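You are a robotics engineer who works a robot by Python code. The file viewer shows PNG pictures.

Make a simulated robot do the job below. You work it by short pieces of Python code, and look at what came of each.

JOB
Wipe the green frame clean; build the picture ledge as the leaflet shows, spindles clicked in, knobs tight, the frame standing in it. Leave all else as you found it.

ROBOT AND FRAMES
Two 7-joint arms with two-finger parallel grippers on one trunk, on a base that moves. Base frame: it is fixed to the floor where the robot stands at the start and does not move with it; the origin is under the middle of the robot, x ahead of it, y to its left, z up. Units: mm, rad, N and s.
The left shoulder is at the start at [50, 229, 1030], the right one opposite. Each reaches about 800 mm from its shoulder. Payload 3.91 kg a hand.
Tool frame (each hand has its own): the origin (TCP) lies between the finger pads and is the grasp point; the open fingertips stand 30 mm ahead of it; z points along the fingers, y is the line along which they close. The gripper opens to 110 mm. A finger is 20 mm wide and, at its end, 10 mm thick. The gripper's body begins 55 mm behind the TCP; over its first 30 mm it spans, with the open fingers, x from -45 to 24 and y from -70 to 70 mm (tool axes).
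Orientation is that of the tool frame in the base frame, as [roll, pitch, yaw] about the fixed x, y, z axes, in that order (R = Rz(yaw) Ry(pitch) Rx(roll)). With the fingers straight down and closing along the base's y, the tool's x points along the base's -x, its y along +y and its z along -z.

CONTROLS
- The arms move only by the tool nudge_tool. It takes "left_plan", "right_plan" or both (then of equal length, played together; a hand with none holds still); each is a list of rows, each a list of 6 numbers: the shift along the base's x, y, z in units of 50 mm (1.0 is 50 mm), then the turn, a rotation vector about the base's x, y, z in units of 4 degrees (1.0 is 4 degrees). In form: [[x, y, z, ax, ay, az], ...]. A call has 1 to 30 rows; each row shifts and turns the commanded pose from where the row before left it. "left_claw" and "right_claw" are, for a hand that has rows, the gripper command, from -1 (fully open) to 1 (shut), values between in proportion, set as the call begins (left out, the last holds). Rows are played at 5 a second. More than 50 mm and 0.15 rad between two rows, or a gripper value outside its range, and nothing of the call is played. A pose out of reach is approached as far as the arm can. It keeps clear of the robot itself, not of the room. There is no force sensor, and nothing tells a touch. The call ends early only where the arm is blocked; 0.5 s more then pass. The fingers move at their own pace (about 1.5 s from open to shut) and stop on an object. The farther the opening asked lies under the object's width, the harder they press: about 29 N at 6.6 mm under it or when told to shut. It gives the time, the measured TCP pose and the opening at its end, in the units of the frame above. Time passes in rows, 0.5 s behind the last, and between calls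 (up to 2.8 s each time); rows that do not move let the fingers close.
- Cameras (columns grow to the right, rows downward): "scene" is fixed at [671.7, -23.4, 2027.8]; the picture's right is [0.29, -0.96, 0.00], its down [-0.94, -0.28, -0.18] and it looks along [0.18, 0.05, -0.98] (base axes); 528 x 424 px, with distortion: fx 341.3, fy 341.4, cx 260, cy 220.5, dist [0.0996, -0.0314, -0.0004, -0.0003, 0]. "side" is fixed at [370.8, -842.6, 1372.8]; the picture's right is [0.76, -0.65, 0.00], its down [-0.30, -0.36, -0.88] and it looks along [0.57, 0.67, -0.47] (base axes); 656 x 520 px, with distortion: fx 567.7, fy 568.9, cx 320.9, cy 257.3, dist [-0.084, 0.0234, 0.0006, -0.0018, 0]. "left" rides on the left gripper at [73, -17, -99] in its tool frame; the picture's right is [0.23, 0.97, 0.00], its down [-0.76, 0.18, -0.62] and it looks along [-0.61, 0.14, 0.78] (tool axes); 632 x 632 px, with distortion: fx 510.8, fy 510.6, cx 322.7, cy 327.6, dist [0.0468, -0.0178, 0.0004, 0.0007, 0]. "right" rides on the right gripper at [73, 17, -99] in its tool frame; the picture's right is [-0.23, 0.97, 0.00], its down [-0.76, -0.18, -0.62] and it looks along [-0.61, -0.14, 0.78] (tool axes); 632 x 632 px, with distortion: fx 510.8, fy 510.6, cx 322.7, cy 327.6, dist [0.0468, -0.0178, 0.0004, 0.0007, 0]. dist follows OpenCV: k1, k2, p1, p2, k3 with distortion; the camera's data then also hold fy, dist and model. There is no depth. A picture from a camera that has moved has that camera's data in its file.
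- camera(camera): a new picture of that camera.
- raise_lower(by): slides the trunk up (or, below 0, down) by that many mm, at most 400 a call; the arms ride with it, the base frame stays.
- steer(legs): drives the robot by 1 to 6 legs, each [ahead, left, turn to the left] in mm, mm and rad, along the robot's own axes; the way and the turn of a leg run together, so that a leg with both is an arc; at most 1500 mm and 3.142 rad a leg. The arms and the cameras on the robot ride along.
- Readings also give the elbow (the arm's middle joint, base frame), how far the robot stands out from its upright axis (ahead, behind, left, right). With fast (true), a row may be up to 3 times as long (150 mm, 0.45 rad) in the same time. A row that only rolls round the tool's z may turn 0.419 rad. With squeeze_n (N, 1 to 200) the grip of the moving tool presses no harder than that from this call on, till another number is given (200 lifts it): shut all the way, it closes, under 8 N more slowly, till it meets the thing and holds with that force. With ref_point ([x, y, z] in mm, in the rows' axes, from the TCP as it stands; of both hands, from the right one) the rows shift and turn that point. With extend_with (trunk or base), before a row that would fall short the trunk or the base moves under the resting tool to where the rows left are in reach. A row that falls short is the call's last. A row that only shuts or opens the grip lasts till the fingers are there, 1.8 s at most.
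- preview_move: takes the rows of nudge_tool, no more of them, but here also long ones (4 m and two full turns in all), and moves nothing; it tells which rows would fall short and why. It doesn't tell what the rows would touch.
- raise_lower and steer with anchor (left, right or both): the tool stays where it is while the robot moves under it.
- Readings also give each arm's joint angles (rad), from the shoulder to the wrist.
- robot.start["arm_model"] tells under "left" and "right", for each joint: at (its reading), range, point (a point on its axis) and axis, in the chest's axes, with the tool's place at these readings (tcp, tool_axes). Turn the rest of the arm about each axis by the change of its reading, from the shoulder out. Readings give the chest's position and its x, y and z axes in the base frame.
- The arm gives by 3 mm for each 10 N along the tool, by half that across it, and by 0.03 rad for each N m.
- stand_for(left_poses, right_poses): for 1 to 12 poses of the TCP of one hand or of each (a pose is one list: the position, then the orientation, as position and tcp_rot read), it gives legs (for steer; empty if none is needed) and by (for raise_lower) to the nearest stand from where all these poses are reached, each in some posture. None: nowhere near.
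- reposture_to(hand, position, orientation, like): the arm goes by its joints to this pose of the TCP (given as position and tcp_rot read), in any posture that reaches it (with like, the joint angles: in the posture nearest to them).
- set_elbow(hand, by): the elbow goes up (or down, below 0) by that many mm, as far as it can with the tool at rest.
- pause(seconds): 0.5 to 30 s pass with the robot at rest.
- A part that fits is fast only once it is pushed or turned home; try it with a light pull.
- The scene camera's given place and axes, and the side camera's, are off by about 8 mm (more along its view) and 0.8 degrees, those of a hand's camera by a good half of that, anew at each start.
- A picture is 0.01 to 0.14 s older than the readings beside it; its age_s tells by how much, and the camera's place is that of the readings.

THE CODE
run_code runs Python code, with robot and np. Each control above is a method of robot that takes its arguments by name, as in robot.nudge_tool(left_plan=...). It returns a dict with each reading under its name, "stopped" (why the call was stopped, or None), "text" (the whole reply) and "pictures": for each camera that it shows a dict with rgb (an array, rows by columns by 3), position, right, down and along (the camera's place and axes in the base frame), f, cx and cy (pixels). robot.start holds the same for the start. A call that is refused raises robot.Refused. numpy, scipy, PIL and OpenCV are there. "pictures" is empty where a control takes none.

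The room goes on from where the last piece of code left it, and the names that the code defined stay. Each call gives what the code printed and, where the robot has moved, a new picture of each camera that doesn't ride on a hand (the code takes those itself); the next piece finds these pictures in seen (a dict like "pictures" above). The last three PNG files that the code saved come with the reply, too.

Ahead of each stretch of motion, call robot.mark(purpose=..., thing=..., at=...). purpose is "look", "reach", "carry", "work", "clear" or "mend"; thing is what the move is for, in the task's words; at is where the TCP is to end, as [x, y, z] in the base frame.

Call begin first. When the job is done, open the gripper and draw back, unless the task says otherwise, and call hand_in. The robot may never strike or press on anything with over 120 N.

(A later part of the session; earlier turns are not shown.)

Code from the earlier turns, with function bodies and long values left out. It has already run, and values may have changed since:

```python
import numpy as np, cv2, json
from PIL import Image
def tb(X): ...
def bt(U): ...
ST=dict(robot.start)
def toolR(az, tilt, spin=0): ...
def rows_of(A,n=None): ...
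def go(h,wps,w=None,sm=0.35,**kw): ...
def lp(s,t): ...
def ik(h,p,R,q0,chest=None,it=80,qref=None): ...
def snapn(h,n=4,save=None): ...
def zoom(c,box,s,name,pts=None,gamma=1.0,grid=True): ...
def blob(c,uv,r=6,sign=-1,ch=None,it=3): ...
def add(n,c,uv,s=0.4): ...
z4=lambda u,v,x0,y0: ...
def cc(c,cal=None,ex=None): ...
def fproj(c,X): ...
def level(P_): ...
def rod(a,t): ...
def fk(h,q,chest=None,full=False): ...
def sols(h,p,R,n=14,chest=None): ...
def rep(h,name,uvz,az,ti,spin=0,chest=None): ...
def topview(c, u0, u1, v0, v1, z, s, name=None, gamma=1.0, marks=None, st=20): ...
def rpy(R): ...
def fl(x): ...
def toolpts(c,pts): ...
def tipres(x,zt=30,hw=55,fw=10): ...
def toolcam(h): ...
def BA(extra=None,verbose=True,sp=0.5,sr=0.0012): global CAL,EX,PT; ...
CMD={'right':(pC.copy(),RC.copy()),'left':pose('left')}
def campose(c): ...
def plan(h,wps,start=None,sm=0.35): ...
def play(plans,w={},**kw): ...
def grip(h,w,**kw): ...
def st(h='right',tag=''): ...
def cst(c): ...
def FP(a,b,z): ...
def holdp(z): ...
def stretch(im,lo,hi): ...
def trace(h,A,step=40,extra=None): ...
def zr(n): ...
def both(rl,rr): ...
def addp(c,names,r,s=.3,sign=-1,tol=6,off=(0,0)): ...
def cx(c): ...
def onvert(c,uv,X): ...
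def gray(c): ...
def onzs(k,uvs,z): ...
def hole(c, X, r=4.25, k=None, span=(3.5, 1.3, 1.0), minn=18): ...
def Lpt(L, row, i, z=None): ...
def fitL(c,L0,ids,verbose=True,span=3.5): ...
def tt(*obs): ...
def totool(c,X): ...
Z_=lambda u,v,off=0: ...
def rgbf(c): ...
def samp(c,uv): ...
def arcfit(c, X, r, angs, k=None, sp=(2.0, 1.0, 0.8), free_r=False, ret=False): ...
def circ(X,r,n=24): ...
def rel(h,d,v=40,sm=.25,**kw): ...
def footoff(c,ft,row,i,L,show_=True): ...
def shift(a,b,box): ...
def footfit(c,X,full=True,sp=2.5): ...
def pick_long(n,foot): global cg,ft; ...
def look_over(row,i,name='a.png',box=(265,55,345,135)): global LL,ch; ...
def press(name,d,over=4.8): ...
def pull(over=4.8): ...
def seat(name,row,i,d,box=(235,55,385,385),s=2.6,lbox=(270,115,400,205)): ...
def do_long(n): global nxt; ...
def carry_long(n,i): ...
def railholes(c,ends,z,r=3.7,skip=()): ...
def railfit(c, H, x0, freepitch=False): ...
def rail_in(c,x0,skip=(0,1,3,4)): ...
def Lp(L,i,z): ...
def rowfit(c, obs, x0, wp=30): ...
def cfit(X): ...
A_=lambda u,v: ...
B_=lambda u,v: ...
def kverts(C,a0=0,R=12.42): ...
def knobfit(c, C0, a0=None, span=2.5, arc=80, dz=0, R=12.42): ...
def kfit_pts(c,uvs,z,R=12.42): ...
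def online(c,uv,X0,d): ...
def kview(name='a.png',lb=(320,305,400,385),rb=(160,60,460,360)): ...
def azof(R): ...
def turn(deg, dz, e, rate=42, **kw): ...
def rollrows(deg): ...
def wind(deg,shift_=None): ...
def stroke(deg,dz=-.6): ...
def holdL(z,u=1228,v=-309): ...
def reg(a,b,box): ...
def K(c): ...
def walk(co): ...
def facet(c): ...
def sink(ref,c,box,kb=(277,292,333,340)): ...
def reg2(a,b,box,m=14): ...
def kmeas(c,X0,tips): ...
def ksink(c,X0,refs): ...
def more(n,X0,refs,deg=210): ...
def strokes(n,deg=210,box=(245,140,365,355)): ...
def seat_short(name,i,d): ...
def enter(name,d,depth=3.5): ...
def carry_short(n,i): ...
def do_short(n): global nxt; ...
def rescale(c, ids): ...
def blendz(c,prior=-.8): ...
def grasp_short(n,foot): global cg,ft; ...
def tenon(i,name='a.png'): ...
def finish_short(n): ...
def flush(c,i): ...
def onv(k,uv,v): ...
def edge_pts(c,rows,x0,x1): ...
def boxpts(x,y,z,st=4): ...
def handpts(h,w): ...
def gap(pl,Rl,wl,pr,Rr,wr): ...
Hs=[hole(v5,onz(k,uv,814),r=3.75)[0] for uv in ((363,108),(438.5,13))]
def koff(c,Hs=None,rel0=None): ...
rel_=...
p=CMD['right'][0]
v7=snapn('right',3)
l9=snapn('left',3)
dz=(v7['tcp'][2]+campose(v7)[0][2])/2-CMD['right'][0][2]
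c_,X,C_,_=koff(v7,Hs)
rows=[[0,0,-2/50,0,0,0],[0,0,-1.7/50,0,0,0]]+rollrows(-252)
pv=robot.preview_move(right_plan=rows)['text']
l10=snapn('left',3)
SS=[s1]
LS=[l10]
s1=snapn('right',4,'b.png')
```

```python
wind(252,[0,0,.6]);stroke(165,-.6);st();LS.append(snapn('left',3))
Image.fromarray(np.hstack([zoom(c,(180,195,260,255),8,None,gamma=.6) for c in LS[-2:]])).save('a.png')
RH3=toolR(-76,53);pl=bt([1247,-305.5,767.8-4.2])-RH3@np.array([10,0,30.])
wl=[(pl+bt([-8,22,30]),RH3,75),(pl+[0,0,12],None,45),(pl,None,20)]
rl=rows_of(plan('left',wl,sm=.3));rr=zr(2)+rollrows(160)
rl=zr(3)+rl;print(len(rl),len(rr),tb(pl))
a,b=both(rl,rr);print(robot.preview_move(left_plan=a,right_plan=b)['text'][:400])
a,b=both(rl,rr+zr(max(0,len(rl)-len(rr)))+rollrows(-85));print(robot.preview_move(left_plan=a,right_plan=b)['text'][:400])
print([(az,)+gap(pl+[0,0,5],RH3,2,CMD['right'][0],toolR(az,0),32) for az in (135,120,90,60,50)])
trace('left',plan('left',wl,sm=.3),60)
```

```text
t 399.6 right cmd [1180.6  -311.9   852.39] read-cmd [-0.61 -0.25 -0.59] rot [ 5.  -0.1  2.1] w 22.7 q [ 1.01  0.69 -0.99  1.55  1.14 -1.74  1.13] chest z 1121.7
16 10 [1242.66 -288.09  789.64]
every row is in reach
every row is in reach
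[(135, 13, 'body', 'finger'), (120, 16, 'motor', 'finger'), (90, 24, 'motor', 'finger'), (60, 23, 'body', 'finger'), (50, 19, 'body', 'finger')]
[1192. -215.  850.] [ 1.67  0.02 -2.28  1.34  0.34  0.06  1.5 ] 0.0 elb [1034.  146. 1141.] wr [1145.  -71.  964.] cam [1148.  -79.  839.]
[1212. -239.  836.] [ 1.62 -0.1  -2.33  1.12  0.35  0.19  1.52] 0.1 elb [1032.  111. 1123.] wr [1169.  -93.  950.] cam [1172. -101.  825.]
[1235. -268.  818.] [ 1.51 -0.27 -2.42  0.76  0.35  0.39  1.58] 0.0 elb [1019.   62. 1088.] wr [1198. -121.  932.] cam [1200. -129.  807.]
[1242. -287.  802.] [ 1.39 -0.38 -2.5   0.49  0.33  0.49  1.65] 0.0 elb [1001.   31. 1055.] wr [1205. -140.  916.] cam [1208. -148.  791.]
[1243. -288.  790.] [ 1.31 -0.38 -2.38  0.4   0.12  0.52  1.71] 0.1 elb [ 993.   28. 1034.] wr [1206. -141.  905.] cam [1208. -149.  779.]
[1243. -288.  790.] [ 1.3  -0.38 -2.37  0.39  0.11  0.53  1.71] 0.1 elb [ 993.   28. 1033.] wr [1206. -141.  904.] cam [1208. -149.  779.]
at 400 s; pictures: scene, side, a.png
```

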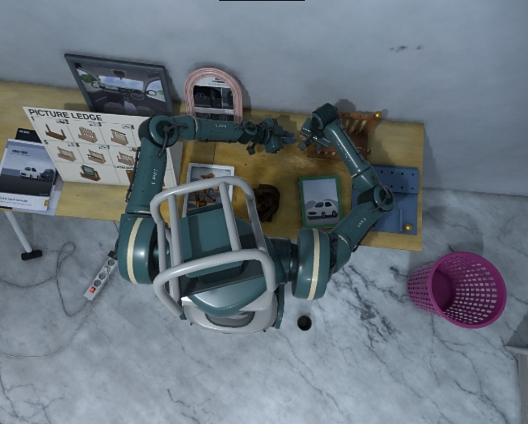

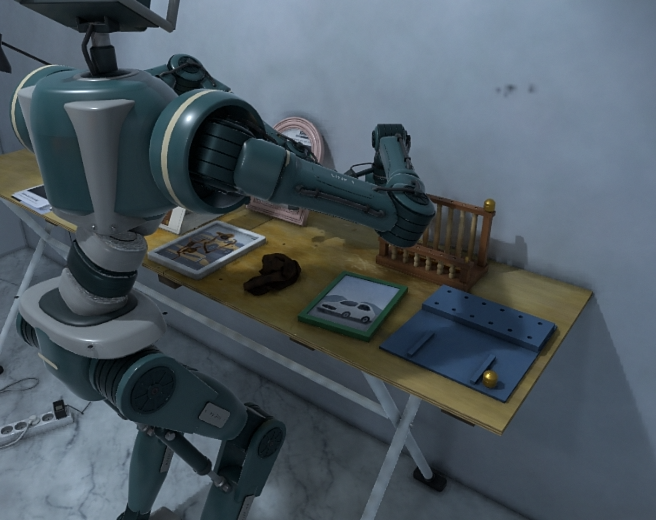

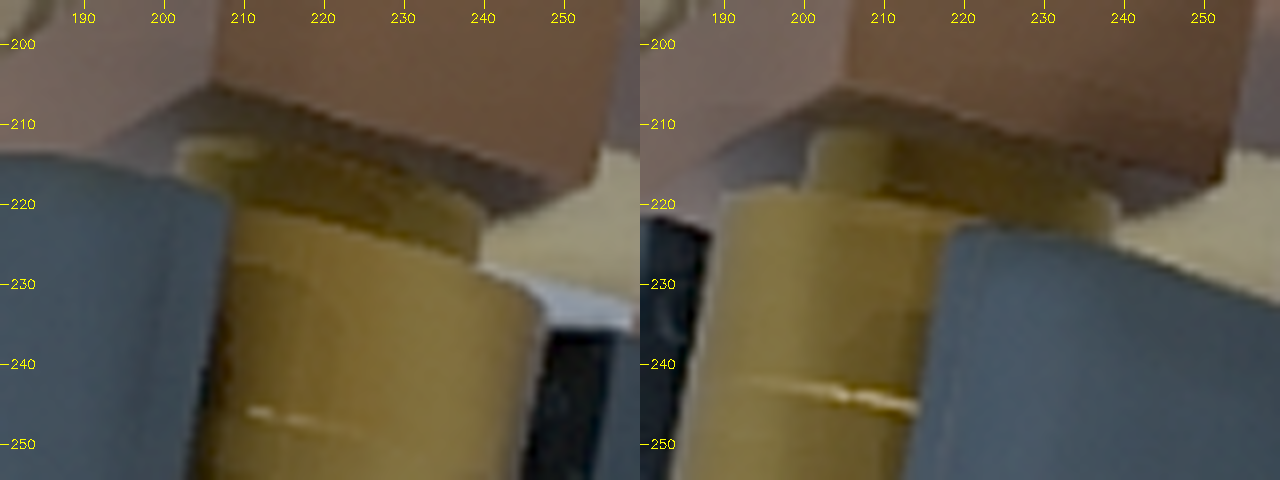

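```python
RH3=toolR(-75.5,53);pl=bt([1246,-305.5,767.8-4.0])-RH3@np.array([10,0,30.])
wl=[(pl+bt([-8,22,30]),RH3,75),(pl+[0,0,12],None,45),(pl,None,20)]
rl=zr(3)+rows_of(plan('left',wl,sm=.3));rr=zr(2)+rollrows(156)
robot.mark(purpose='work',thing='knob 3 (front left), left hand steadies the ledge',at=fl(CMD['right'][0]))
play({'left':rl,'right':rr},{'left':1,'right':31});st();st('left')
l11=snapn('left',3,'c.png');s2=snapn('right',4,'b.png')
```

```text
t 403.6 right cmd [1180.6  -311.9   852.39] read-cmd [ 0.57  0.52 -0.89] rot [-2.6 -1.5  4.6] w 30.8 q [ 1.17  0.75 -1.25  1.55  1.28 -1.6  -1.55] chest z 1124.7
 t 403.6 left cmd [1241.51 -288.13  789.84] read-cmd [ 1.41 -0.83  5.66] rot [-12.8  -2.4   3.3] w 0.0 q [ 1.28 -0.35 -2.22  0.41 -0.09  0.5   1.77] chest z 1124.7
at 404 s; pictures: scene, side, c.png, b.png
```

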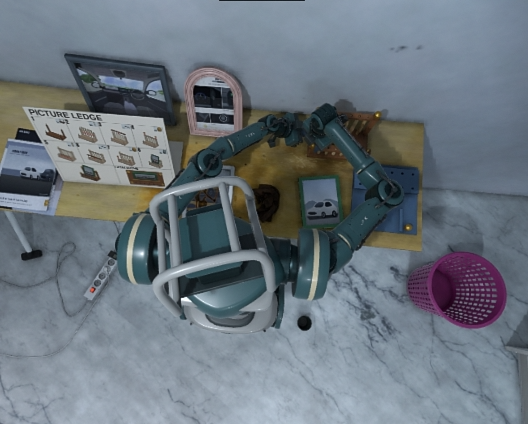

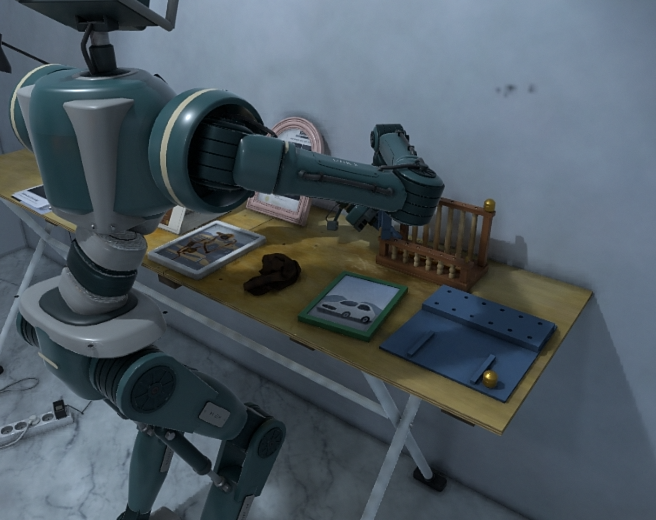

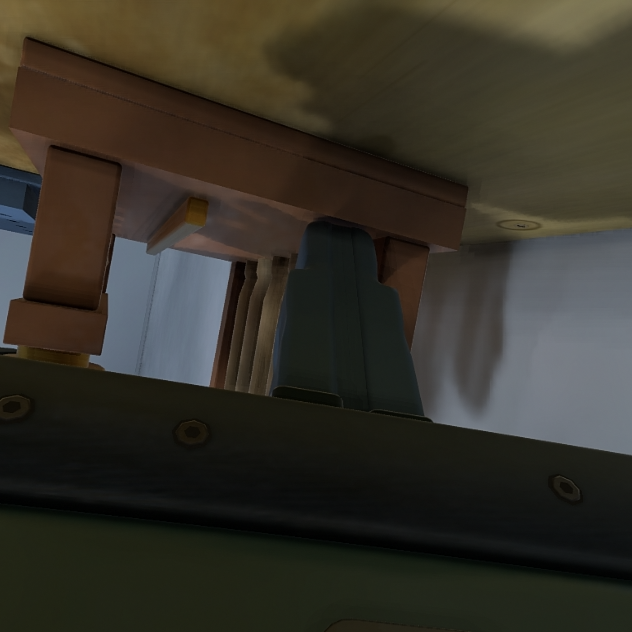

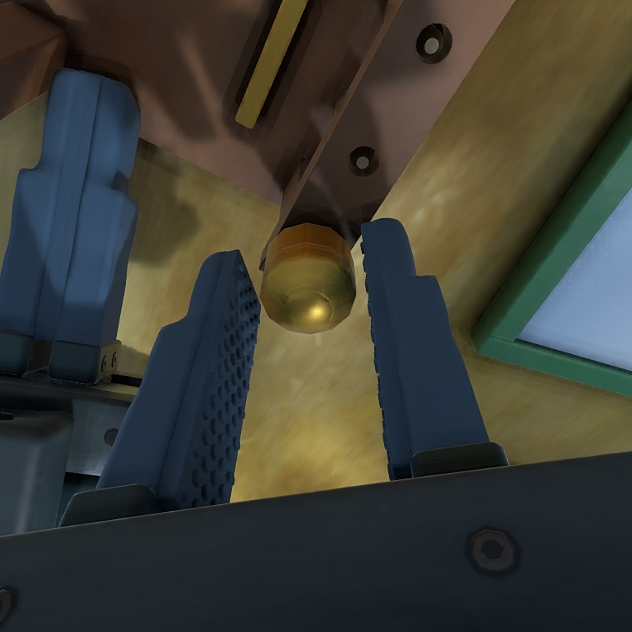

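```python
stroke(85,0);st();st('left');SS=[snapn('right',3)]
def fshow(): Image.fromarray(np.hstack([zoom(c,(245,200,365,350),4,None,gamma=.6,grid=False) for c in SS[-4:]])).save('a.png')
fshow();l12=snapn('left',3);Image.fromarray(np.hstack([zoom(c,(0,280,130,390),6,None,gamma=.6) for c in (l11,l12)])).save('c.png')
```

```text
t 405.9 right cmd [1180.6  -311.9   852.39] read-cmd [-0.62  0.67 -1.19] rot [ 3.9 -3.2 -1.9] w 22.9 q [ 1.09  0.73 -1.12  1.55  1.21 -1.66 -0.08] chest z 1124.9
 t 405.9 left cmd [1241.51 -288.13  789.84] read-cmd [ 3.23 -0.9   5.86] rot [-11.5  -3.4   7. ] w 0.0 q [ 1.28 -0.35 -2.21  0.41 -0.09  0.5   1.77] chest z 1124.9
at 406 s; pictures: scene, side, a.png, c.png
```

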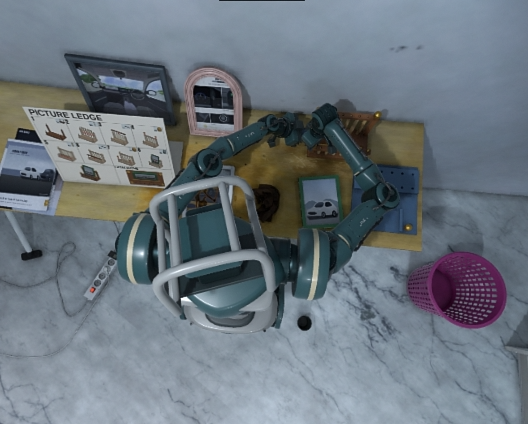

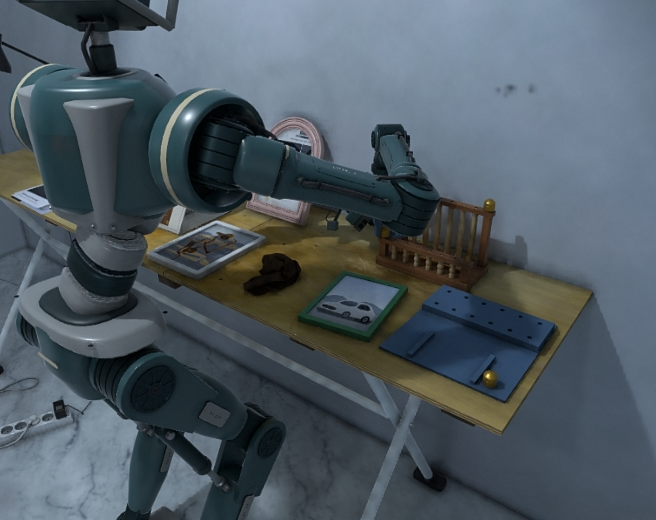

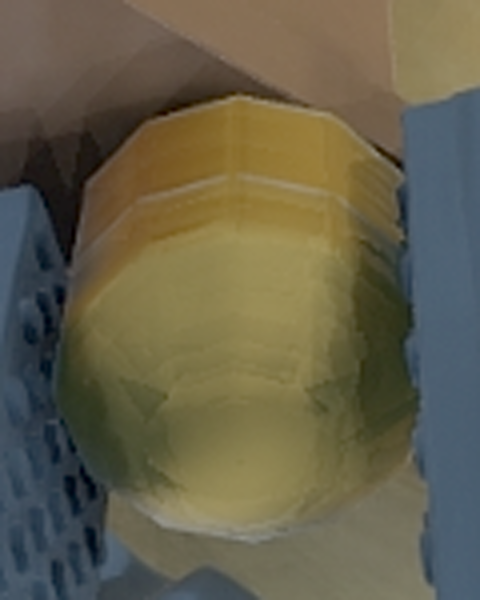

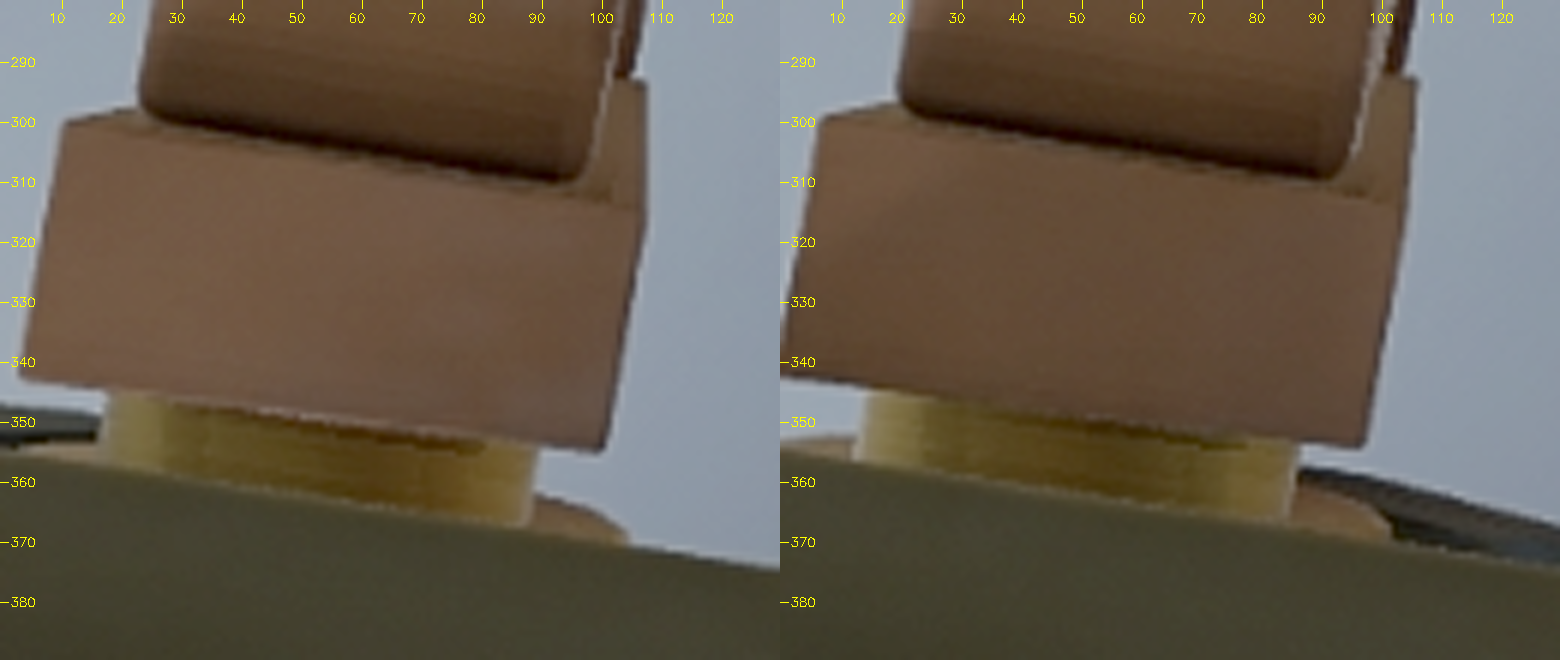

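```python
def short_stroke(deg=75):
    play({'right':zr(2)+rollrows(deg)},{'right':31});stroke(deg,0);st();SS.append(snapn('right',3))
short_stroke();st('left')
fshow();l13=snapn('left',3);Image.fromarray(np.hstack([zoom(c,(0,280,130,390),6,None,gamma=.6) for c in (l12,l13)])).save('c.png')
```

```text
t 410.7 right cmd [1180.6  -311.9   852.39] read-cmd [ 0.13 -1.12 -2.89] rot [-2.4  1.8  0.1] w 23.3 q [ 1.09  0.73 -1.13  1.54  1.21 -1.67 -0.09] chest z 1125.0
 t 410.7 left cmd [1241.51 -288.13  789.84] read-cmd [ 2.9  -0.52  5.86] rot [-13.6  -3.2   7.1] w 0.0 q [ 1.29 -0.35 -2.21  0.42 -0.09  0.5   1.77] chest z 1125.0
at 411 s; pictures: scene, side, a.png, c.png
```

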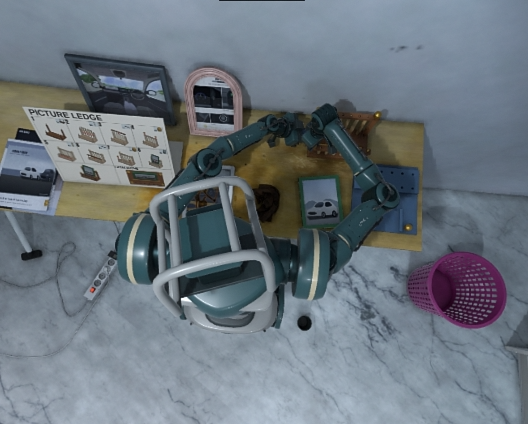

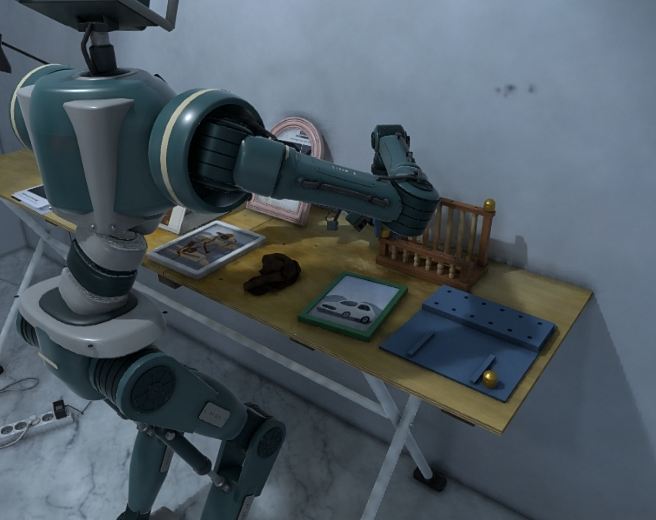

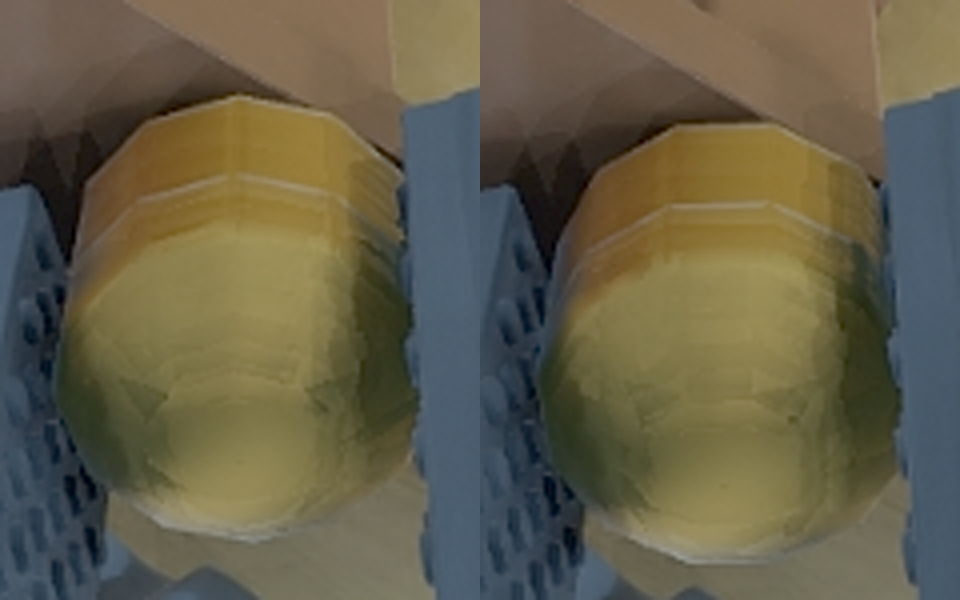

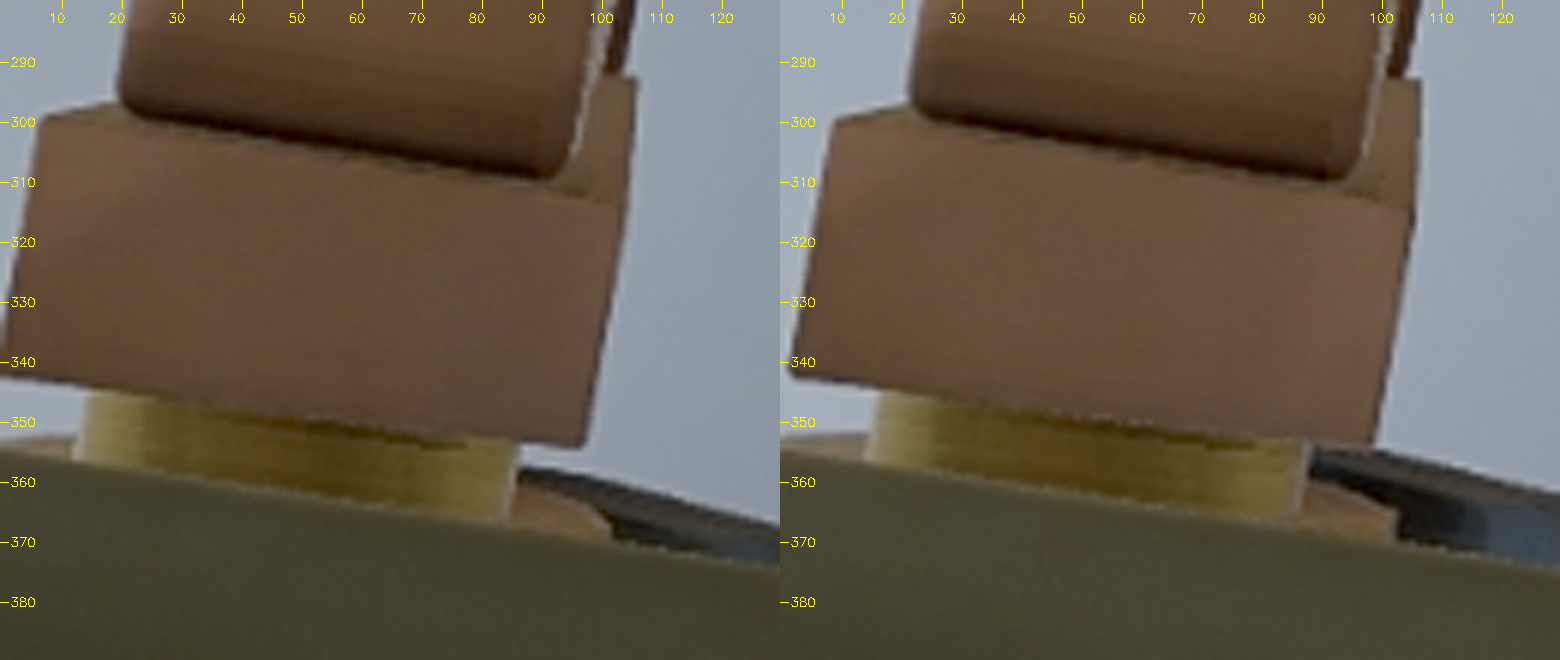

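```python
short_stroke(79);st('left')
fshow();l14=snapn('left',3);Image.fromarray(np.hstack([zoom(c,(0,280,130,390),6,None,gamma=.6) for c in (l13,l14)])).save('c.png')
```

```text
t 415.1 right cmd [1180.6  -311.9   852.39] read-cmd [ 0.25 -1.04 -2.59] rot [-0.3  2.5  0.1] w 22.7 q [ 1.09  0.73 -1.13  1.54  1.21 -1.67 -0.09] chest z 1125.1
 t 415.1 left cmd [1241.51 -288.13  789.84] read-cmd [ 3.12 -0.47  5.86] rot [-13.6  -3.2   7.1] w 0.0 q [ 1.29 -0.35 -2.21  0.41 -0.09  0.5   1.77] chest z 1125.1
at 415 s; pictures: scene, side, a.png, c.png
```

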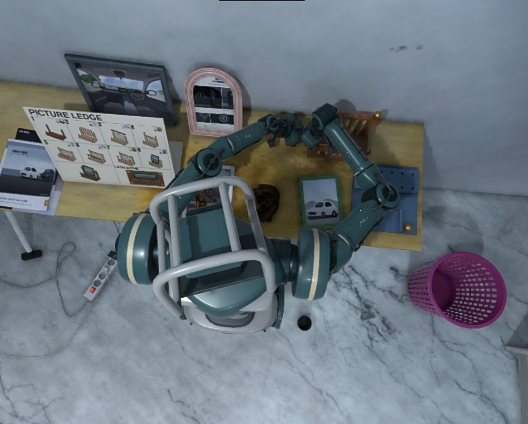

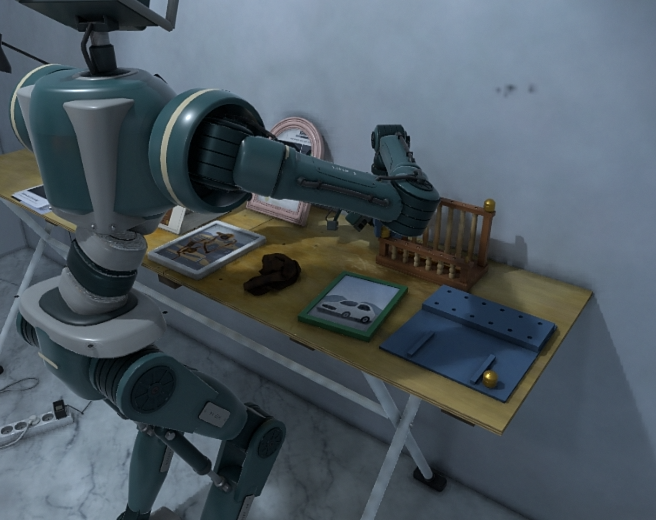

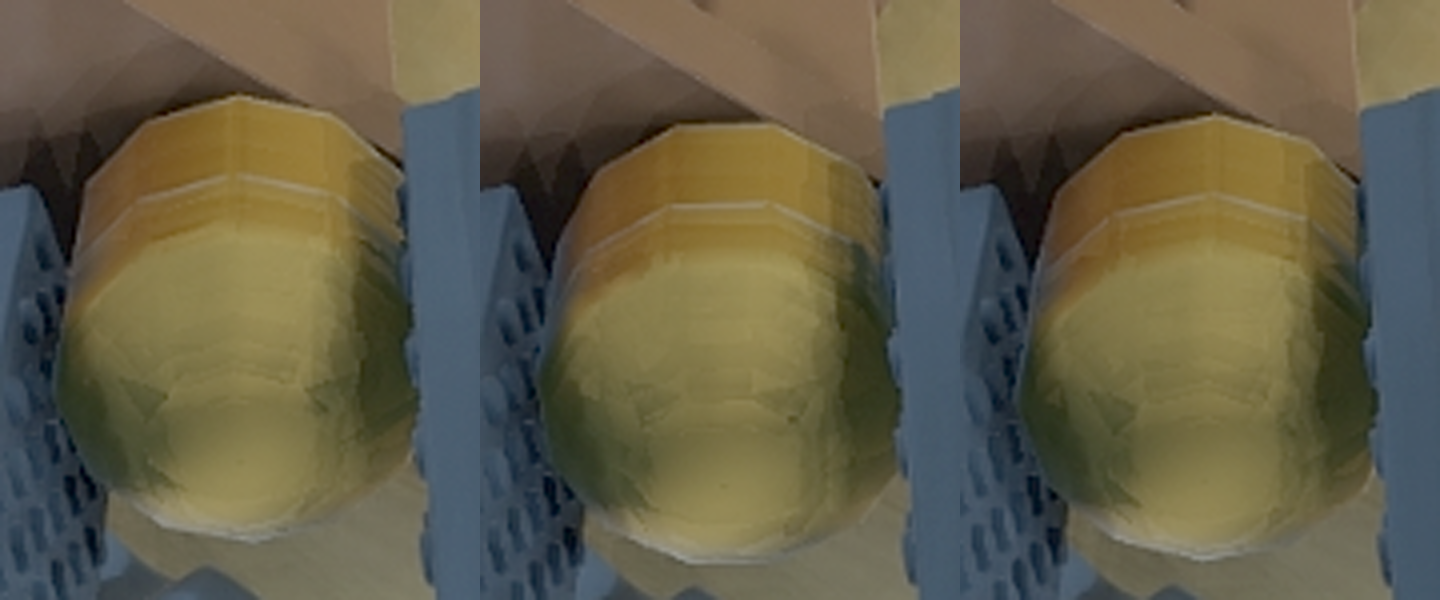

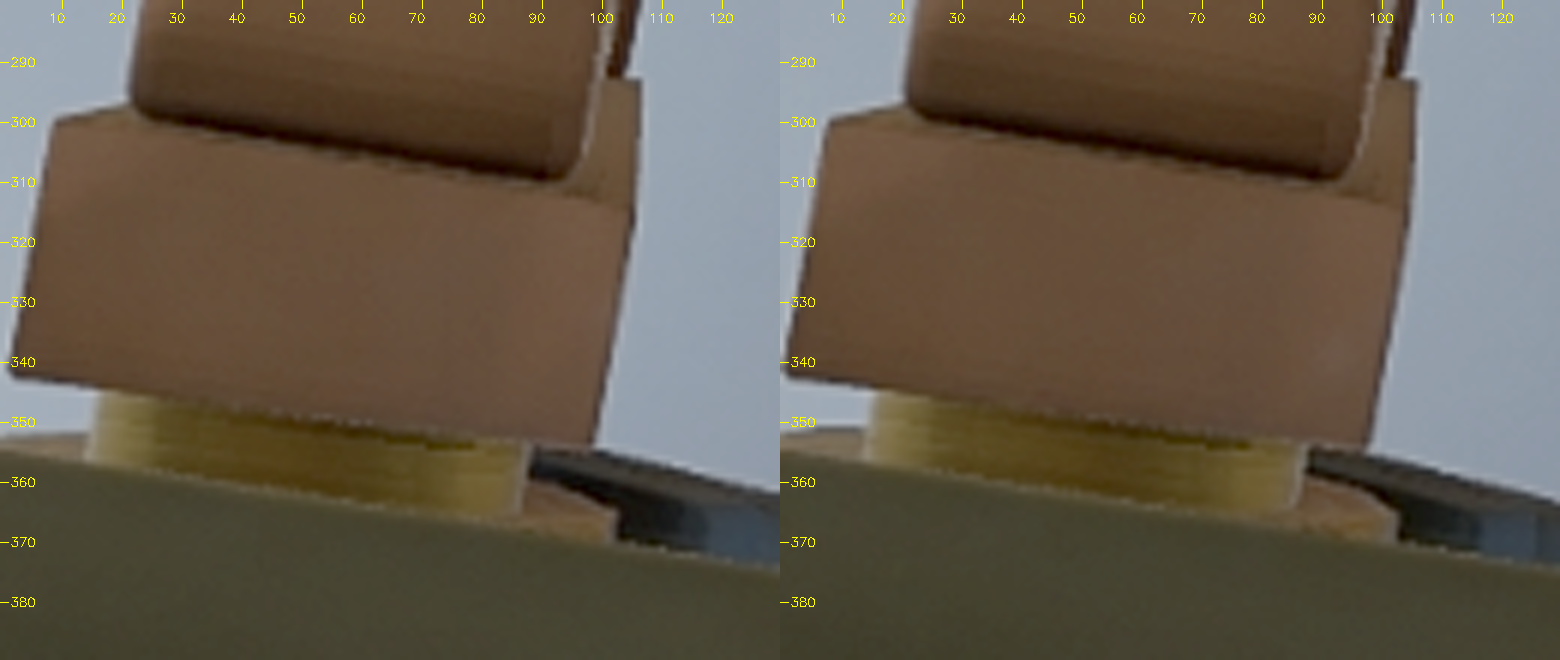

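```python
short_stroke(89.5);st('left')
fshow();l15=snapn('left',3);Image.fromarray(np.hstack([zoom(c,(0,280,130,390),6,None,gamma=.6) for c in (l14,l15)])).save('c.png')
```

```text
t 419.5 right cmd [1180.6  -311.9   852.39] read-cmd [-0.64  1.08 -1.49] rot [ 4.  -0.2  8.1] w 22.9 q [ 1.08  0.73 -1.12  1.54  1.21 -1.66 -0.1 ] chest z 1124.9
 t 419.5 left cmd [1241.51 -288.13  789.84] read-cmd [2.3  0.01 6.26] rot [-13.6  -3.2   7.1] w 0.0 q [ 1.29 -0.35 -2.21  0.42 -0.09  0.5   1.77] chest z 1124.9
at 419 s; pictures: scene, side, a.png, c.png
```

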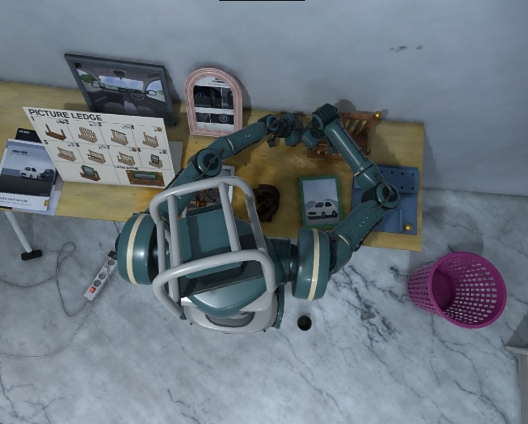

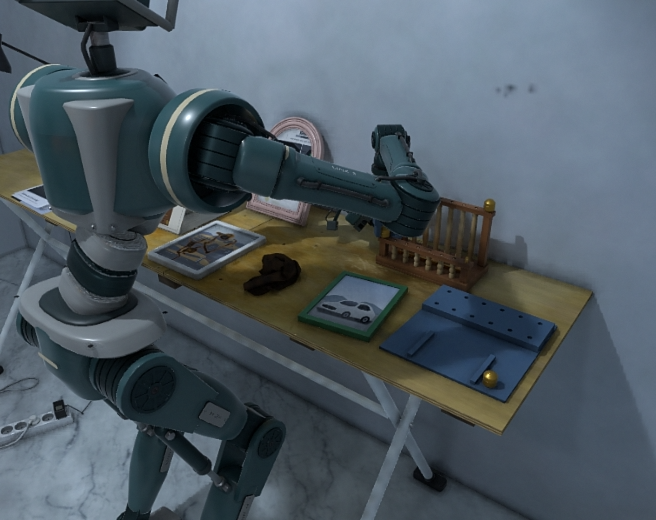

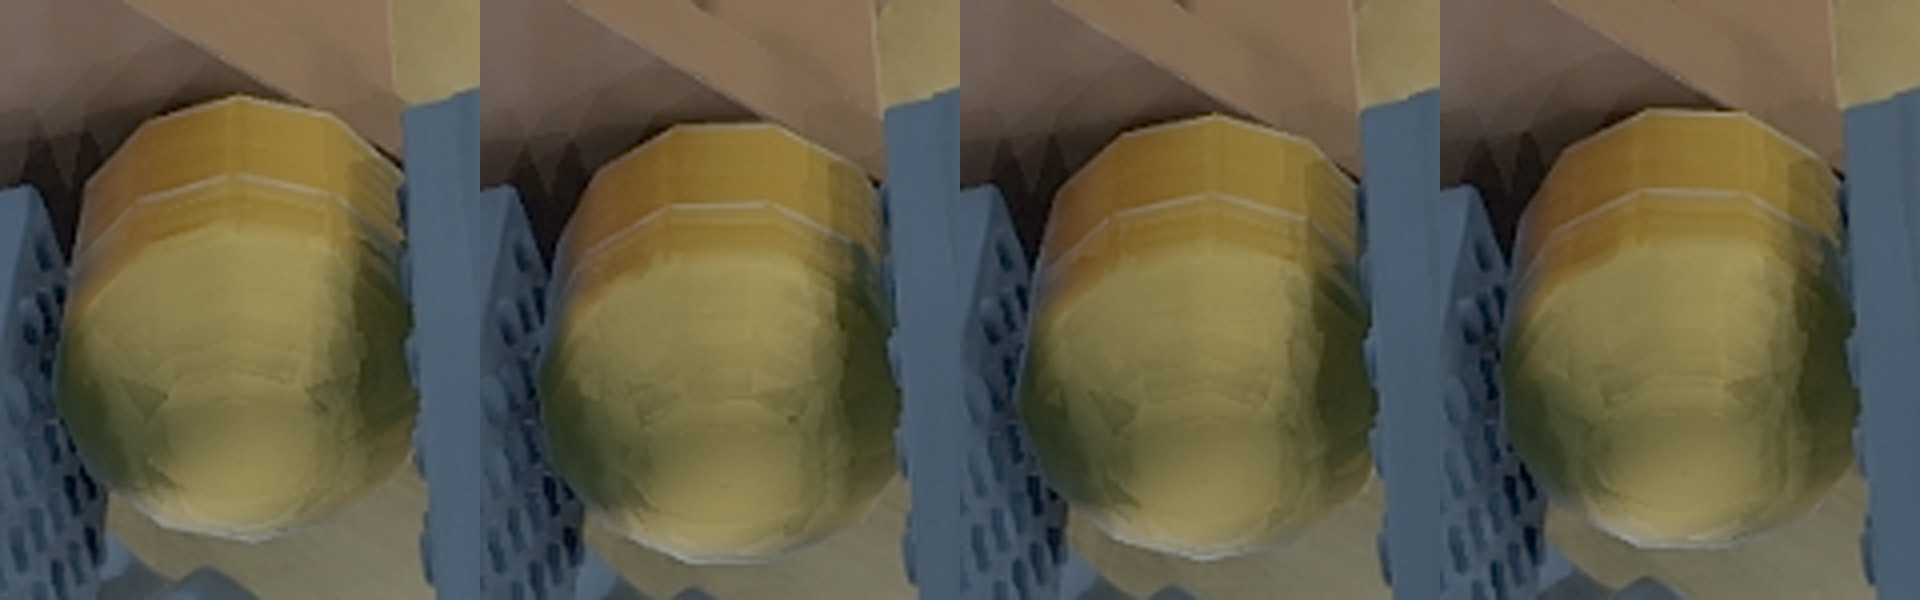

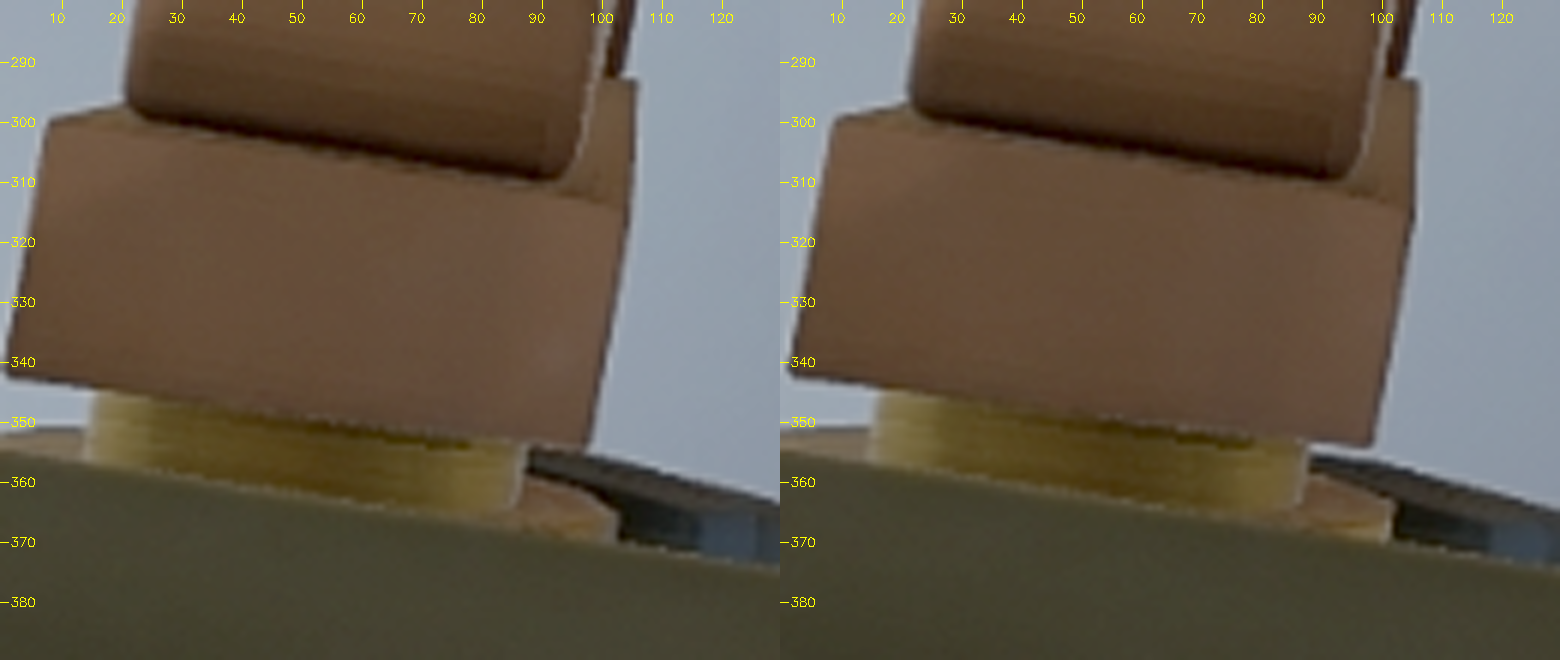

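```python
short_stroke(45);st('left');fshow()
```

```text
t 423.5 right cmd [1180.6  -311.9   852.39] read-cmd [-0.59 -0.16 -1.49] rot [-0.4 -1.8  0.1] w 22.7 q [ 1.09  0.73 -1.14  1.55  1.22 -1.65 -0.08] chest z 1126.0
 t 423.5 left cmd [1241.51 -288.13  789.84] read-cmd [ 1.94 -0.22  6.26] rot [-12.3  -4.2   6.8] w 0.0 q [ 1.28 -0.35 -2.21  0.41 -0.09  0.5   1.77] chest z 1126.0
at 423 s; pictures: scene, side, a.png
```

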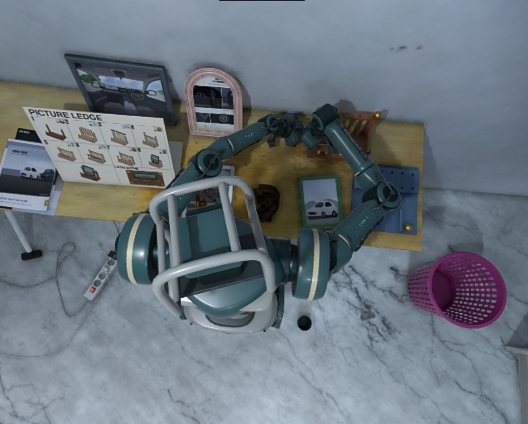

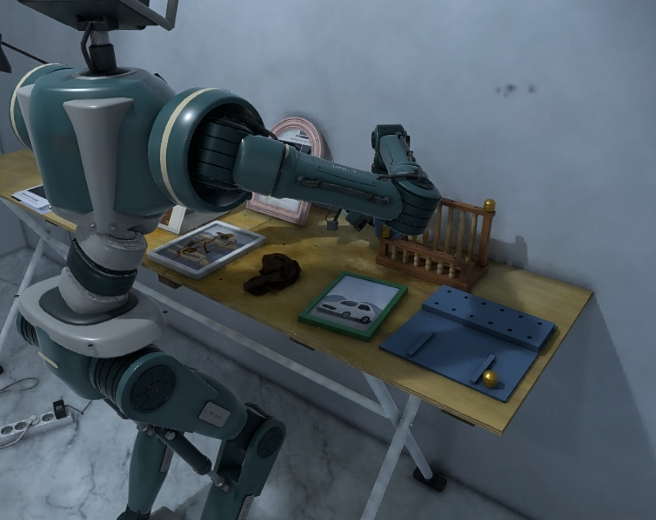

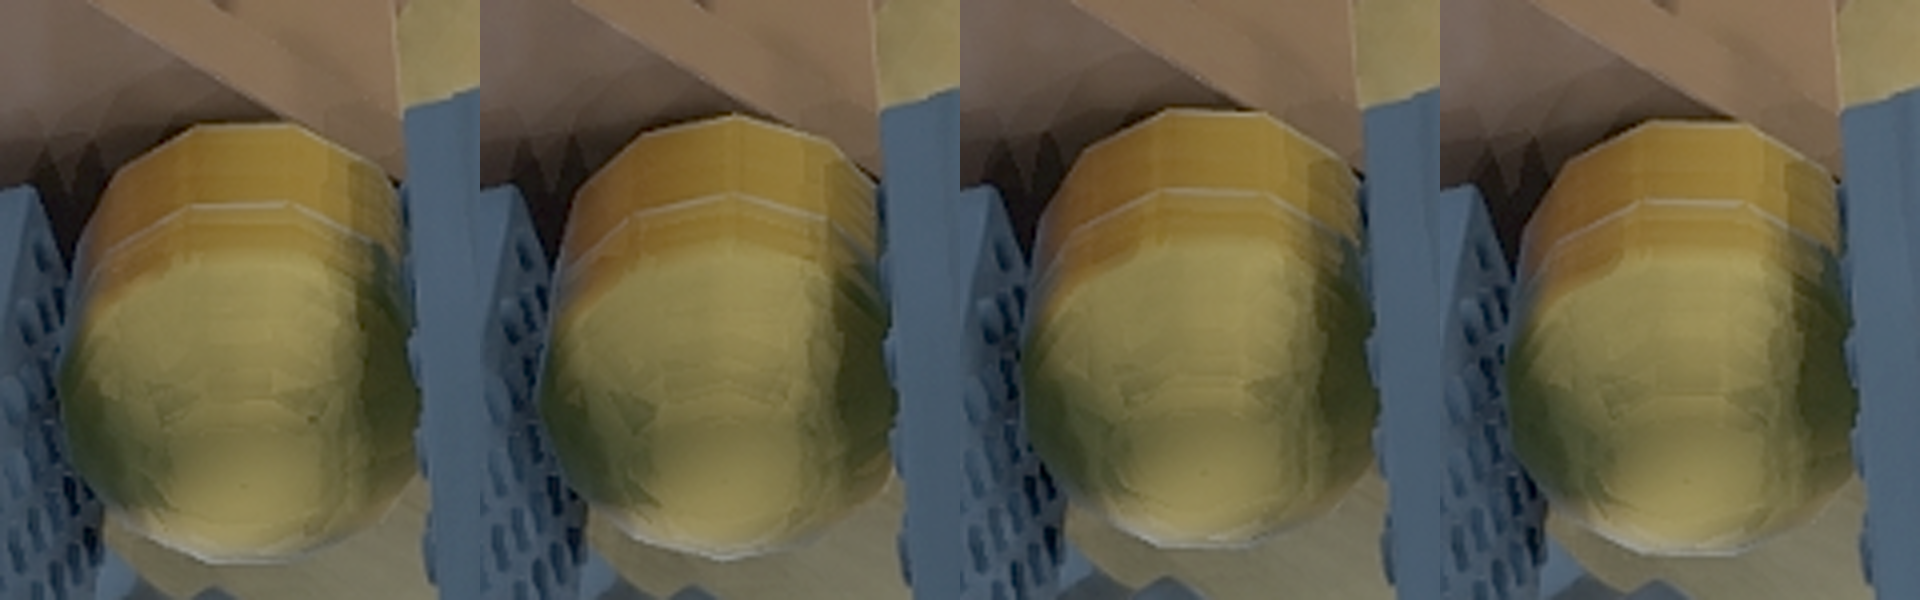

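```python
p=tb(CMD['right'][0])
w=[(bt([p[0],p[1],p[2]+1]),None,2.5),(bt([p[0],p[1],888]),None,100),(bt([1120,-390,895]),toolR(55,0),220,41),(bt([940,-655,865]),toolR(79,0),240,41),(bt([919.3,-681,838]),toolR(81,0),120,41),(bt([919.3,-681,822]),None,60)]
A=plan('right',w,sm=.3);rows=zr(1)+rows_of(A);pv=robot.preview_move(right_plan=rows)['text'];print(len(rows),pv[:300]);assert 'every row' in pv
robot.mark(purpose='reach',thing='knob 4 (front right)',at=fl(bt([919.3,-681,790])))
play({'right':rows},{'right':31});st();st('left')
h4=blendz(snapn('right',4,'b.png'));cst(h4)
C,a,s_=knobfit(h4,bt([919.3,-681,758.8]),span=4,R=11.8);print(tb(C),a%30,s_)
uv=fproj(cc(h4),kverts(C,a,11.8));m=uv.mean(0)
zoom(h4,(m[0]-70,m[1]-60,m[0]+70,m[1]+90),5,'a.png',pts=uv,gamma=.8)
```

```text
19 every row is in reach
 t 427.8 right cmd [ 919.3 -681.   822. ] read-cmd [ 0.34  1.07 -0.4 ] rot [ 1.6 -2.9 -1.7] w 30.9 q [ 0.79  1.85 -1.4   1.66  1.75 -0.98 -1.64] chest z 1125.0
 t 427.8 left cmd [1241.51 -288.13  789.84] read-cmd [ 2.26 -0.19  6.26] rot [-12.3  -4.2   6.8] w 0.0 q [ 1.29 -0.35 -2.21  0.41 -0.09  0.5   1.77] chest z 1125.0
   view 216 cam-cmd [-0.6   0.33 -0.98] rot [-0.9 -7.6 -1.1]
[ 918.3  -680.91  758.8 ] 2.4211779676632474 18.014463424682617
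at 428 s; pictures: scene, side, b.png, a.png
```

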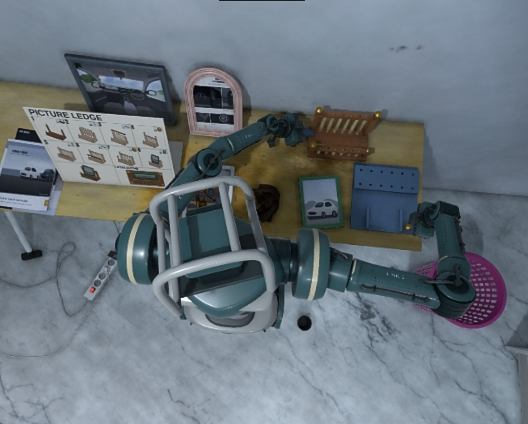

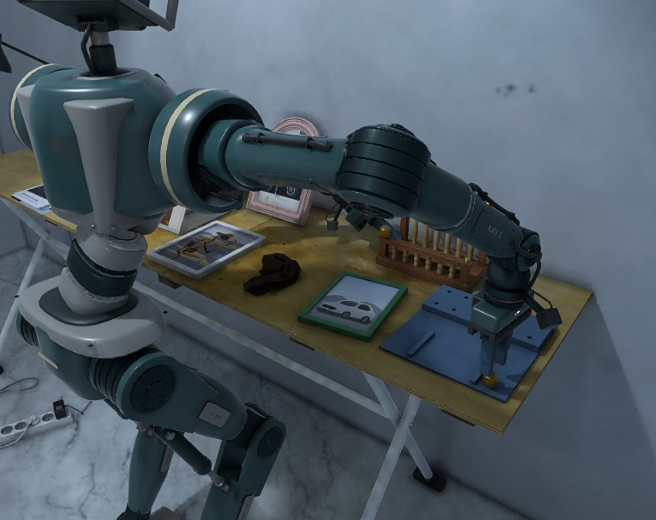

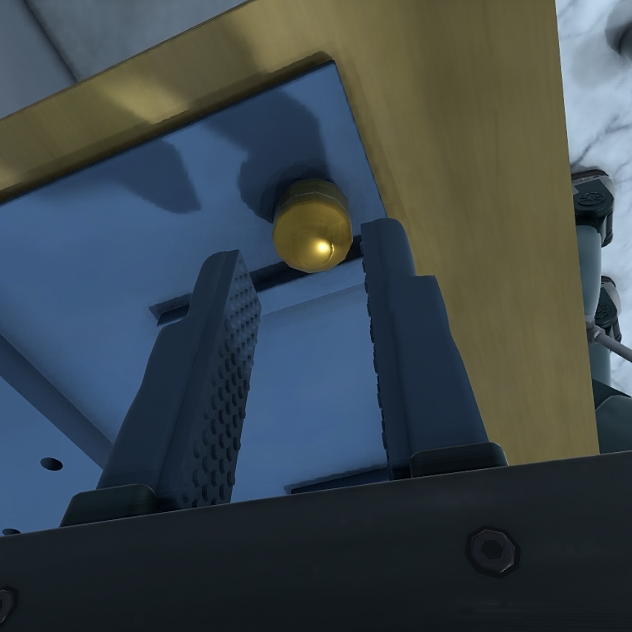

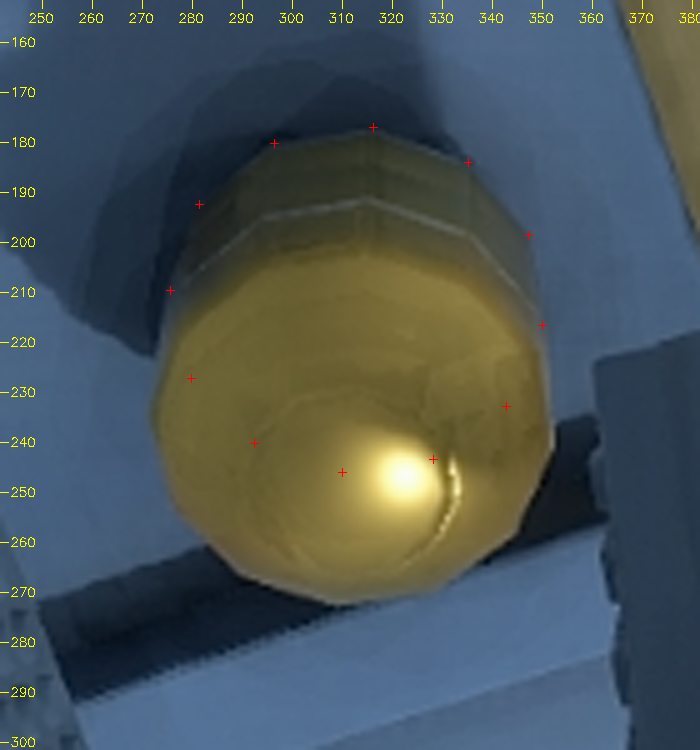

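```python
g=bt([919.0,-681.2,791])
go('right',[(g,toolR(79,0),55,30)],sm=.25);st()
grip('right',0);st()
g4=blendz(snapn('right',4));cst(g4)
C,a,s_=knobfit(g4,bt([918.3,-680.9,758.8]),span=2.5,arc=55,R=11.8);ek=totool(g4,C);print(tb(C),a,s_,'tool',ek)
assert 22<ST['right_width']<23.6 and np.abs(ek[:2]).max()<1.6
S=np.array([1179.4,-511.3,825.8]);Rk=toolR(138,0);t=bt([S[0],S[1],S[2]+33])-Rk@ek
p=tb(CMD['right'][0])
w=[(bt([p[0],p[1],820]),None,80),(bt([950,-655,890]),toolR(90,0),200,41),(t+bt([-25,-12,32]),toolR(134,0),220,41),(t+[0,0,22],Rk,110,41),(t,None,50)]
A=plan('right',w,sm=.3);rows=rows_of(A);pv=robot.preview_move(right_plan=rows)['text'];print(len(rows),pv[:300]);assert 'every row' in pv
robot.mark(purpose='carry',thing='knob 4 (front right)',at=fl(bt([S[0],S[1],853])))
r=play({'right':rows});st()
v8=blendz(snapn('right',5,'b.png'));cst(v8)
pk,Rq=campose(v8);Ck=pk+Rq@ek
uv=np.vstack([fproj(cc(v8),[bt(S),bt([S[0],S[1],814])]),fproj(cc(v8),circ(Ck,11.8,12))])
zoom(v8,(250,160,370,280),7,'a.png',pts=uv,gamma=.7)
```

```text
t 429.1 right cmd [ 919.  -681.2  791. ] read-cmd [-0.77 -0.07 -1.3 ] rot [-0.3 -1.6 -0.8] w 30.9 q [ 0.76  1.79 -1.44  1.61  1.74 -0.9  -1.61] chest z 1125.0
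 t 429.7 right cmd [ 919.  -681.2  791. ] read-cmd [-1.    0.28 -1.7 ] rot [-0.7 -3.5 -0.8] w 22.7 q [ 0.76  1.79 -1.45  1.61  1.74 -0.9  -1.61] chest z 1125.1
   view 217 cam-cmd [-0.67  0.64 -1.45] rot [-1.8 -5.4 -1.6]
[ 918.72 -680.55  758.8 ] 5.199031962637171 30.542606353759766 tool [-0.11 -0.21 30.75]
15 every row is in reach
 t 433.0 right cmd [1179.34 -511.53  889.55] read-cmd [-0.14 -0.33 -3.45] rot [-1.1 -0.3 -1.6] w 22.7 q [ 1.09  1.02 -0.99  1.33  1.29 -1.66 -2.19] chest z 1127.1
   view 218 cam-cmd [ 0.34  0.18 -2.47] rot [ 2.3 -1.4 -1. ]
at 433 s; pictures: scene, side, b.png, a.png
```

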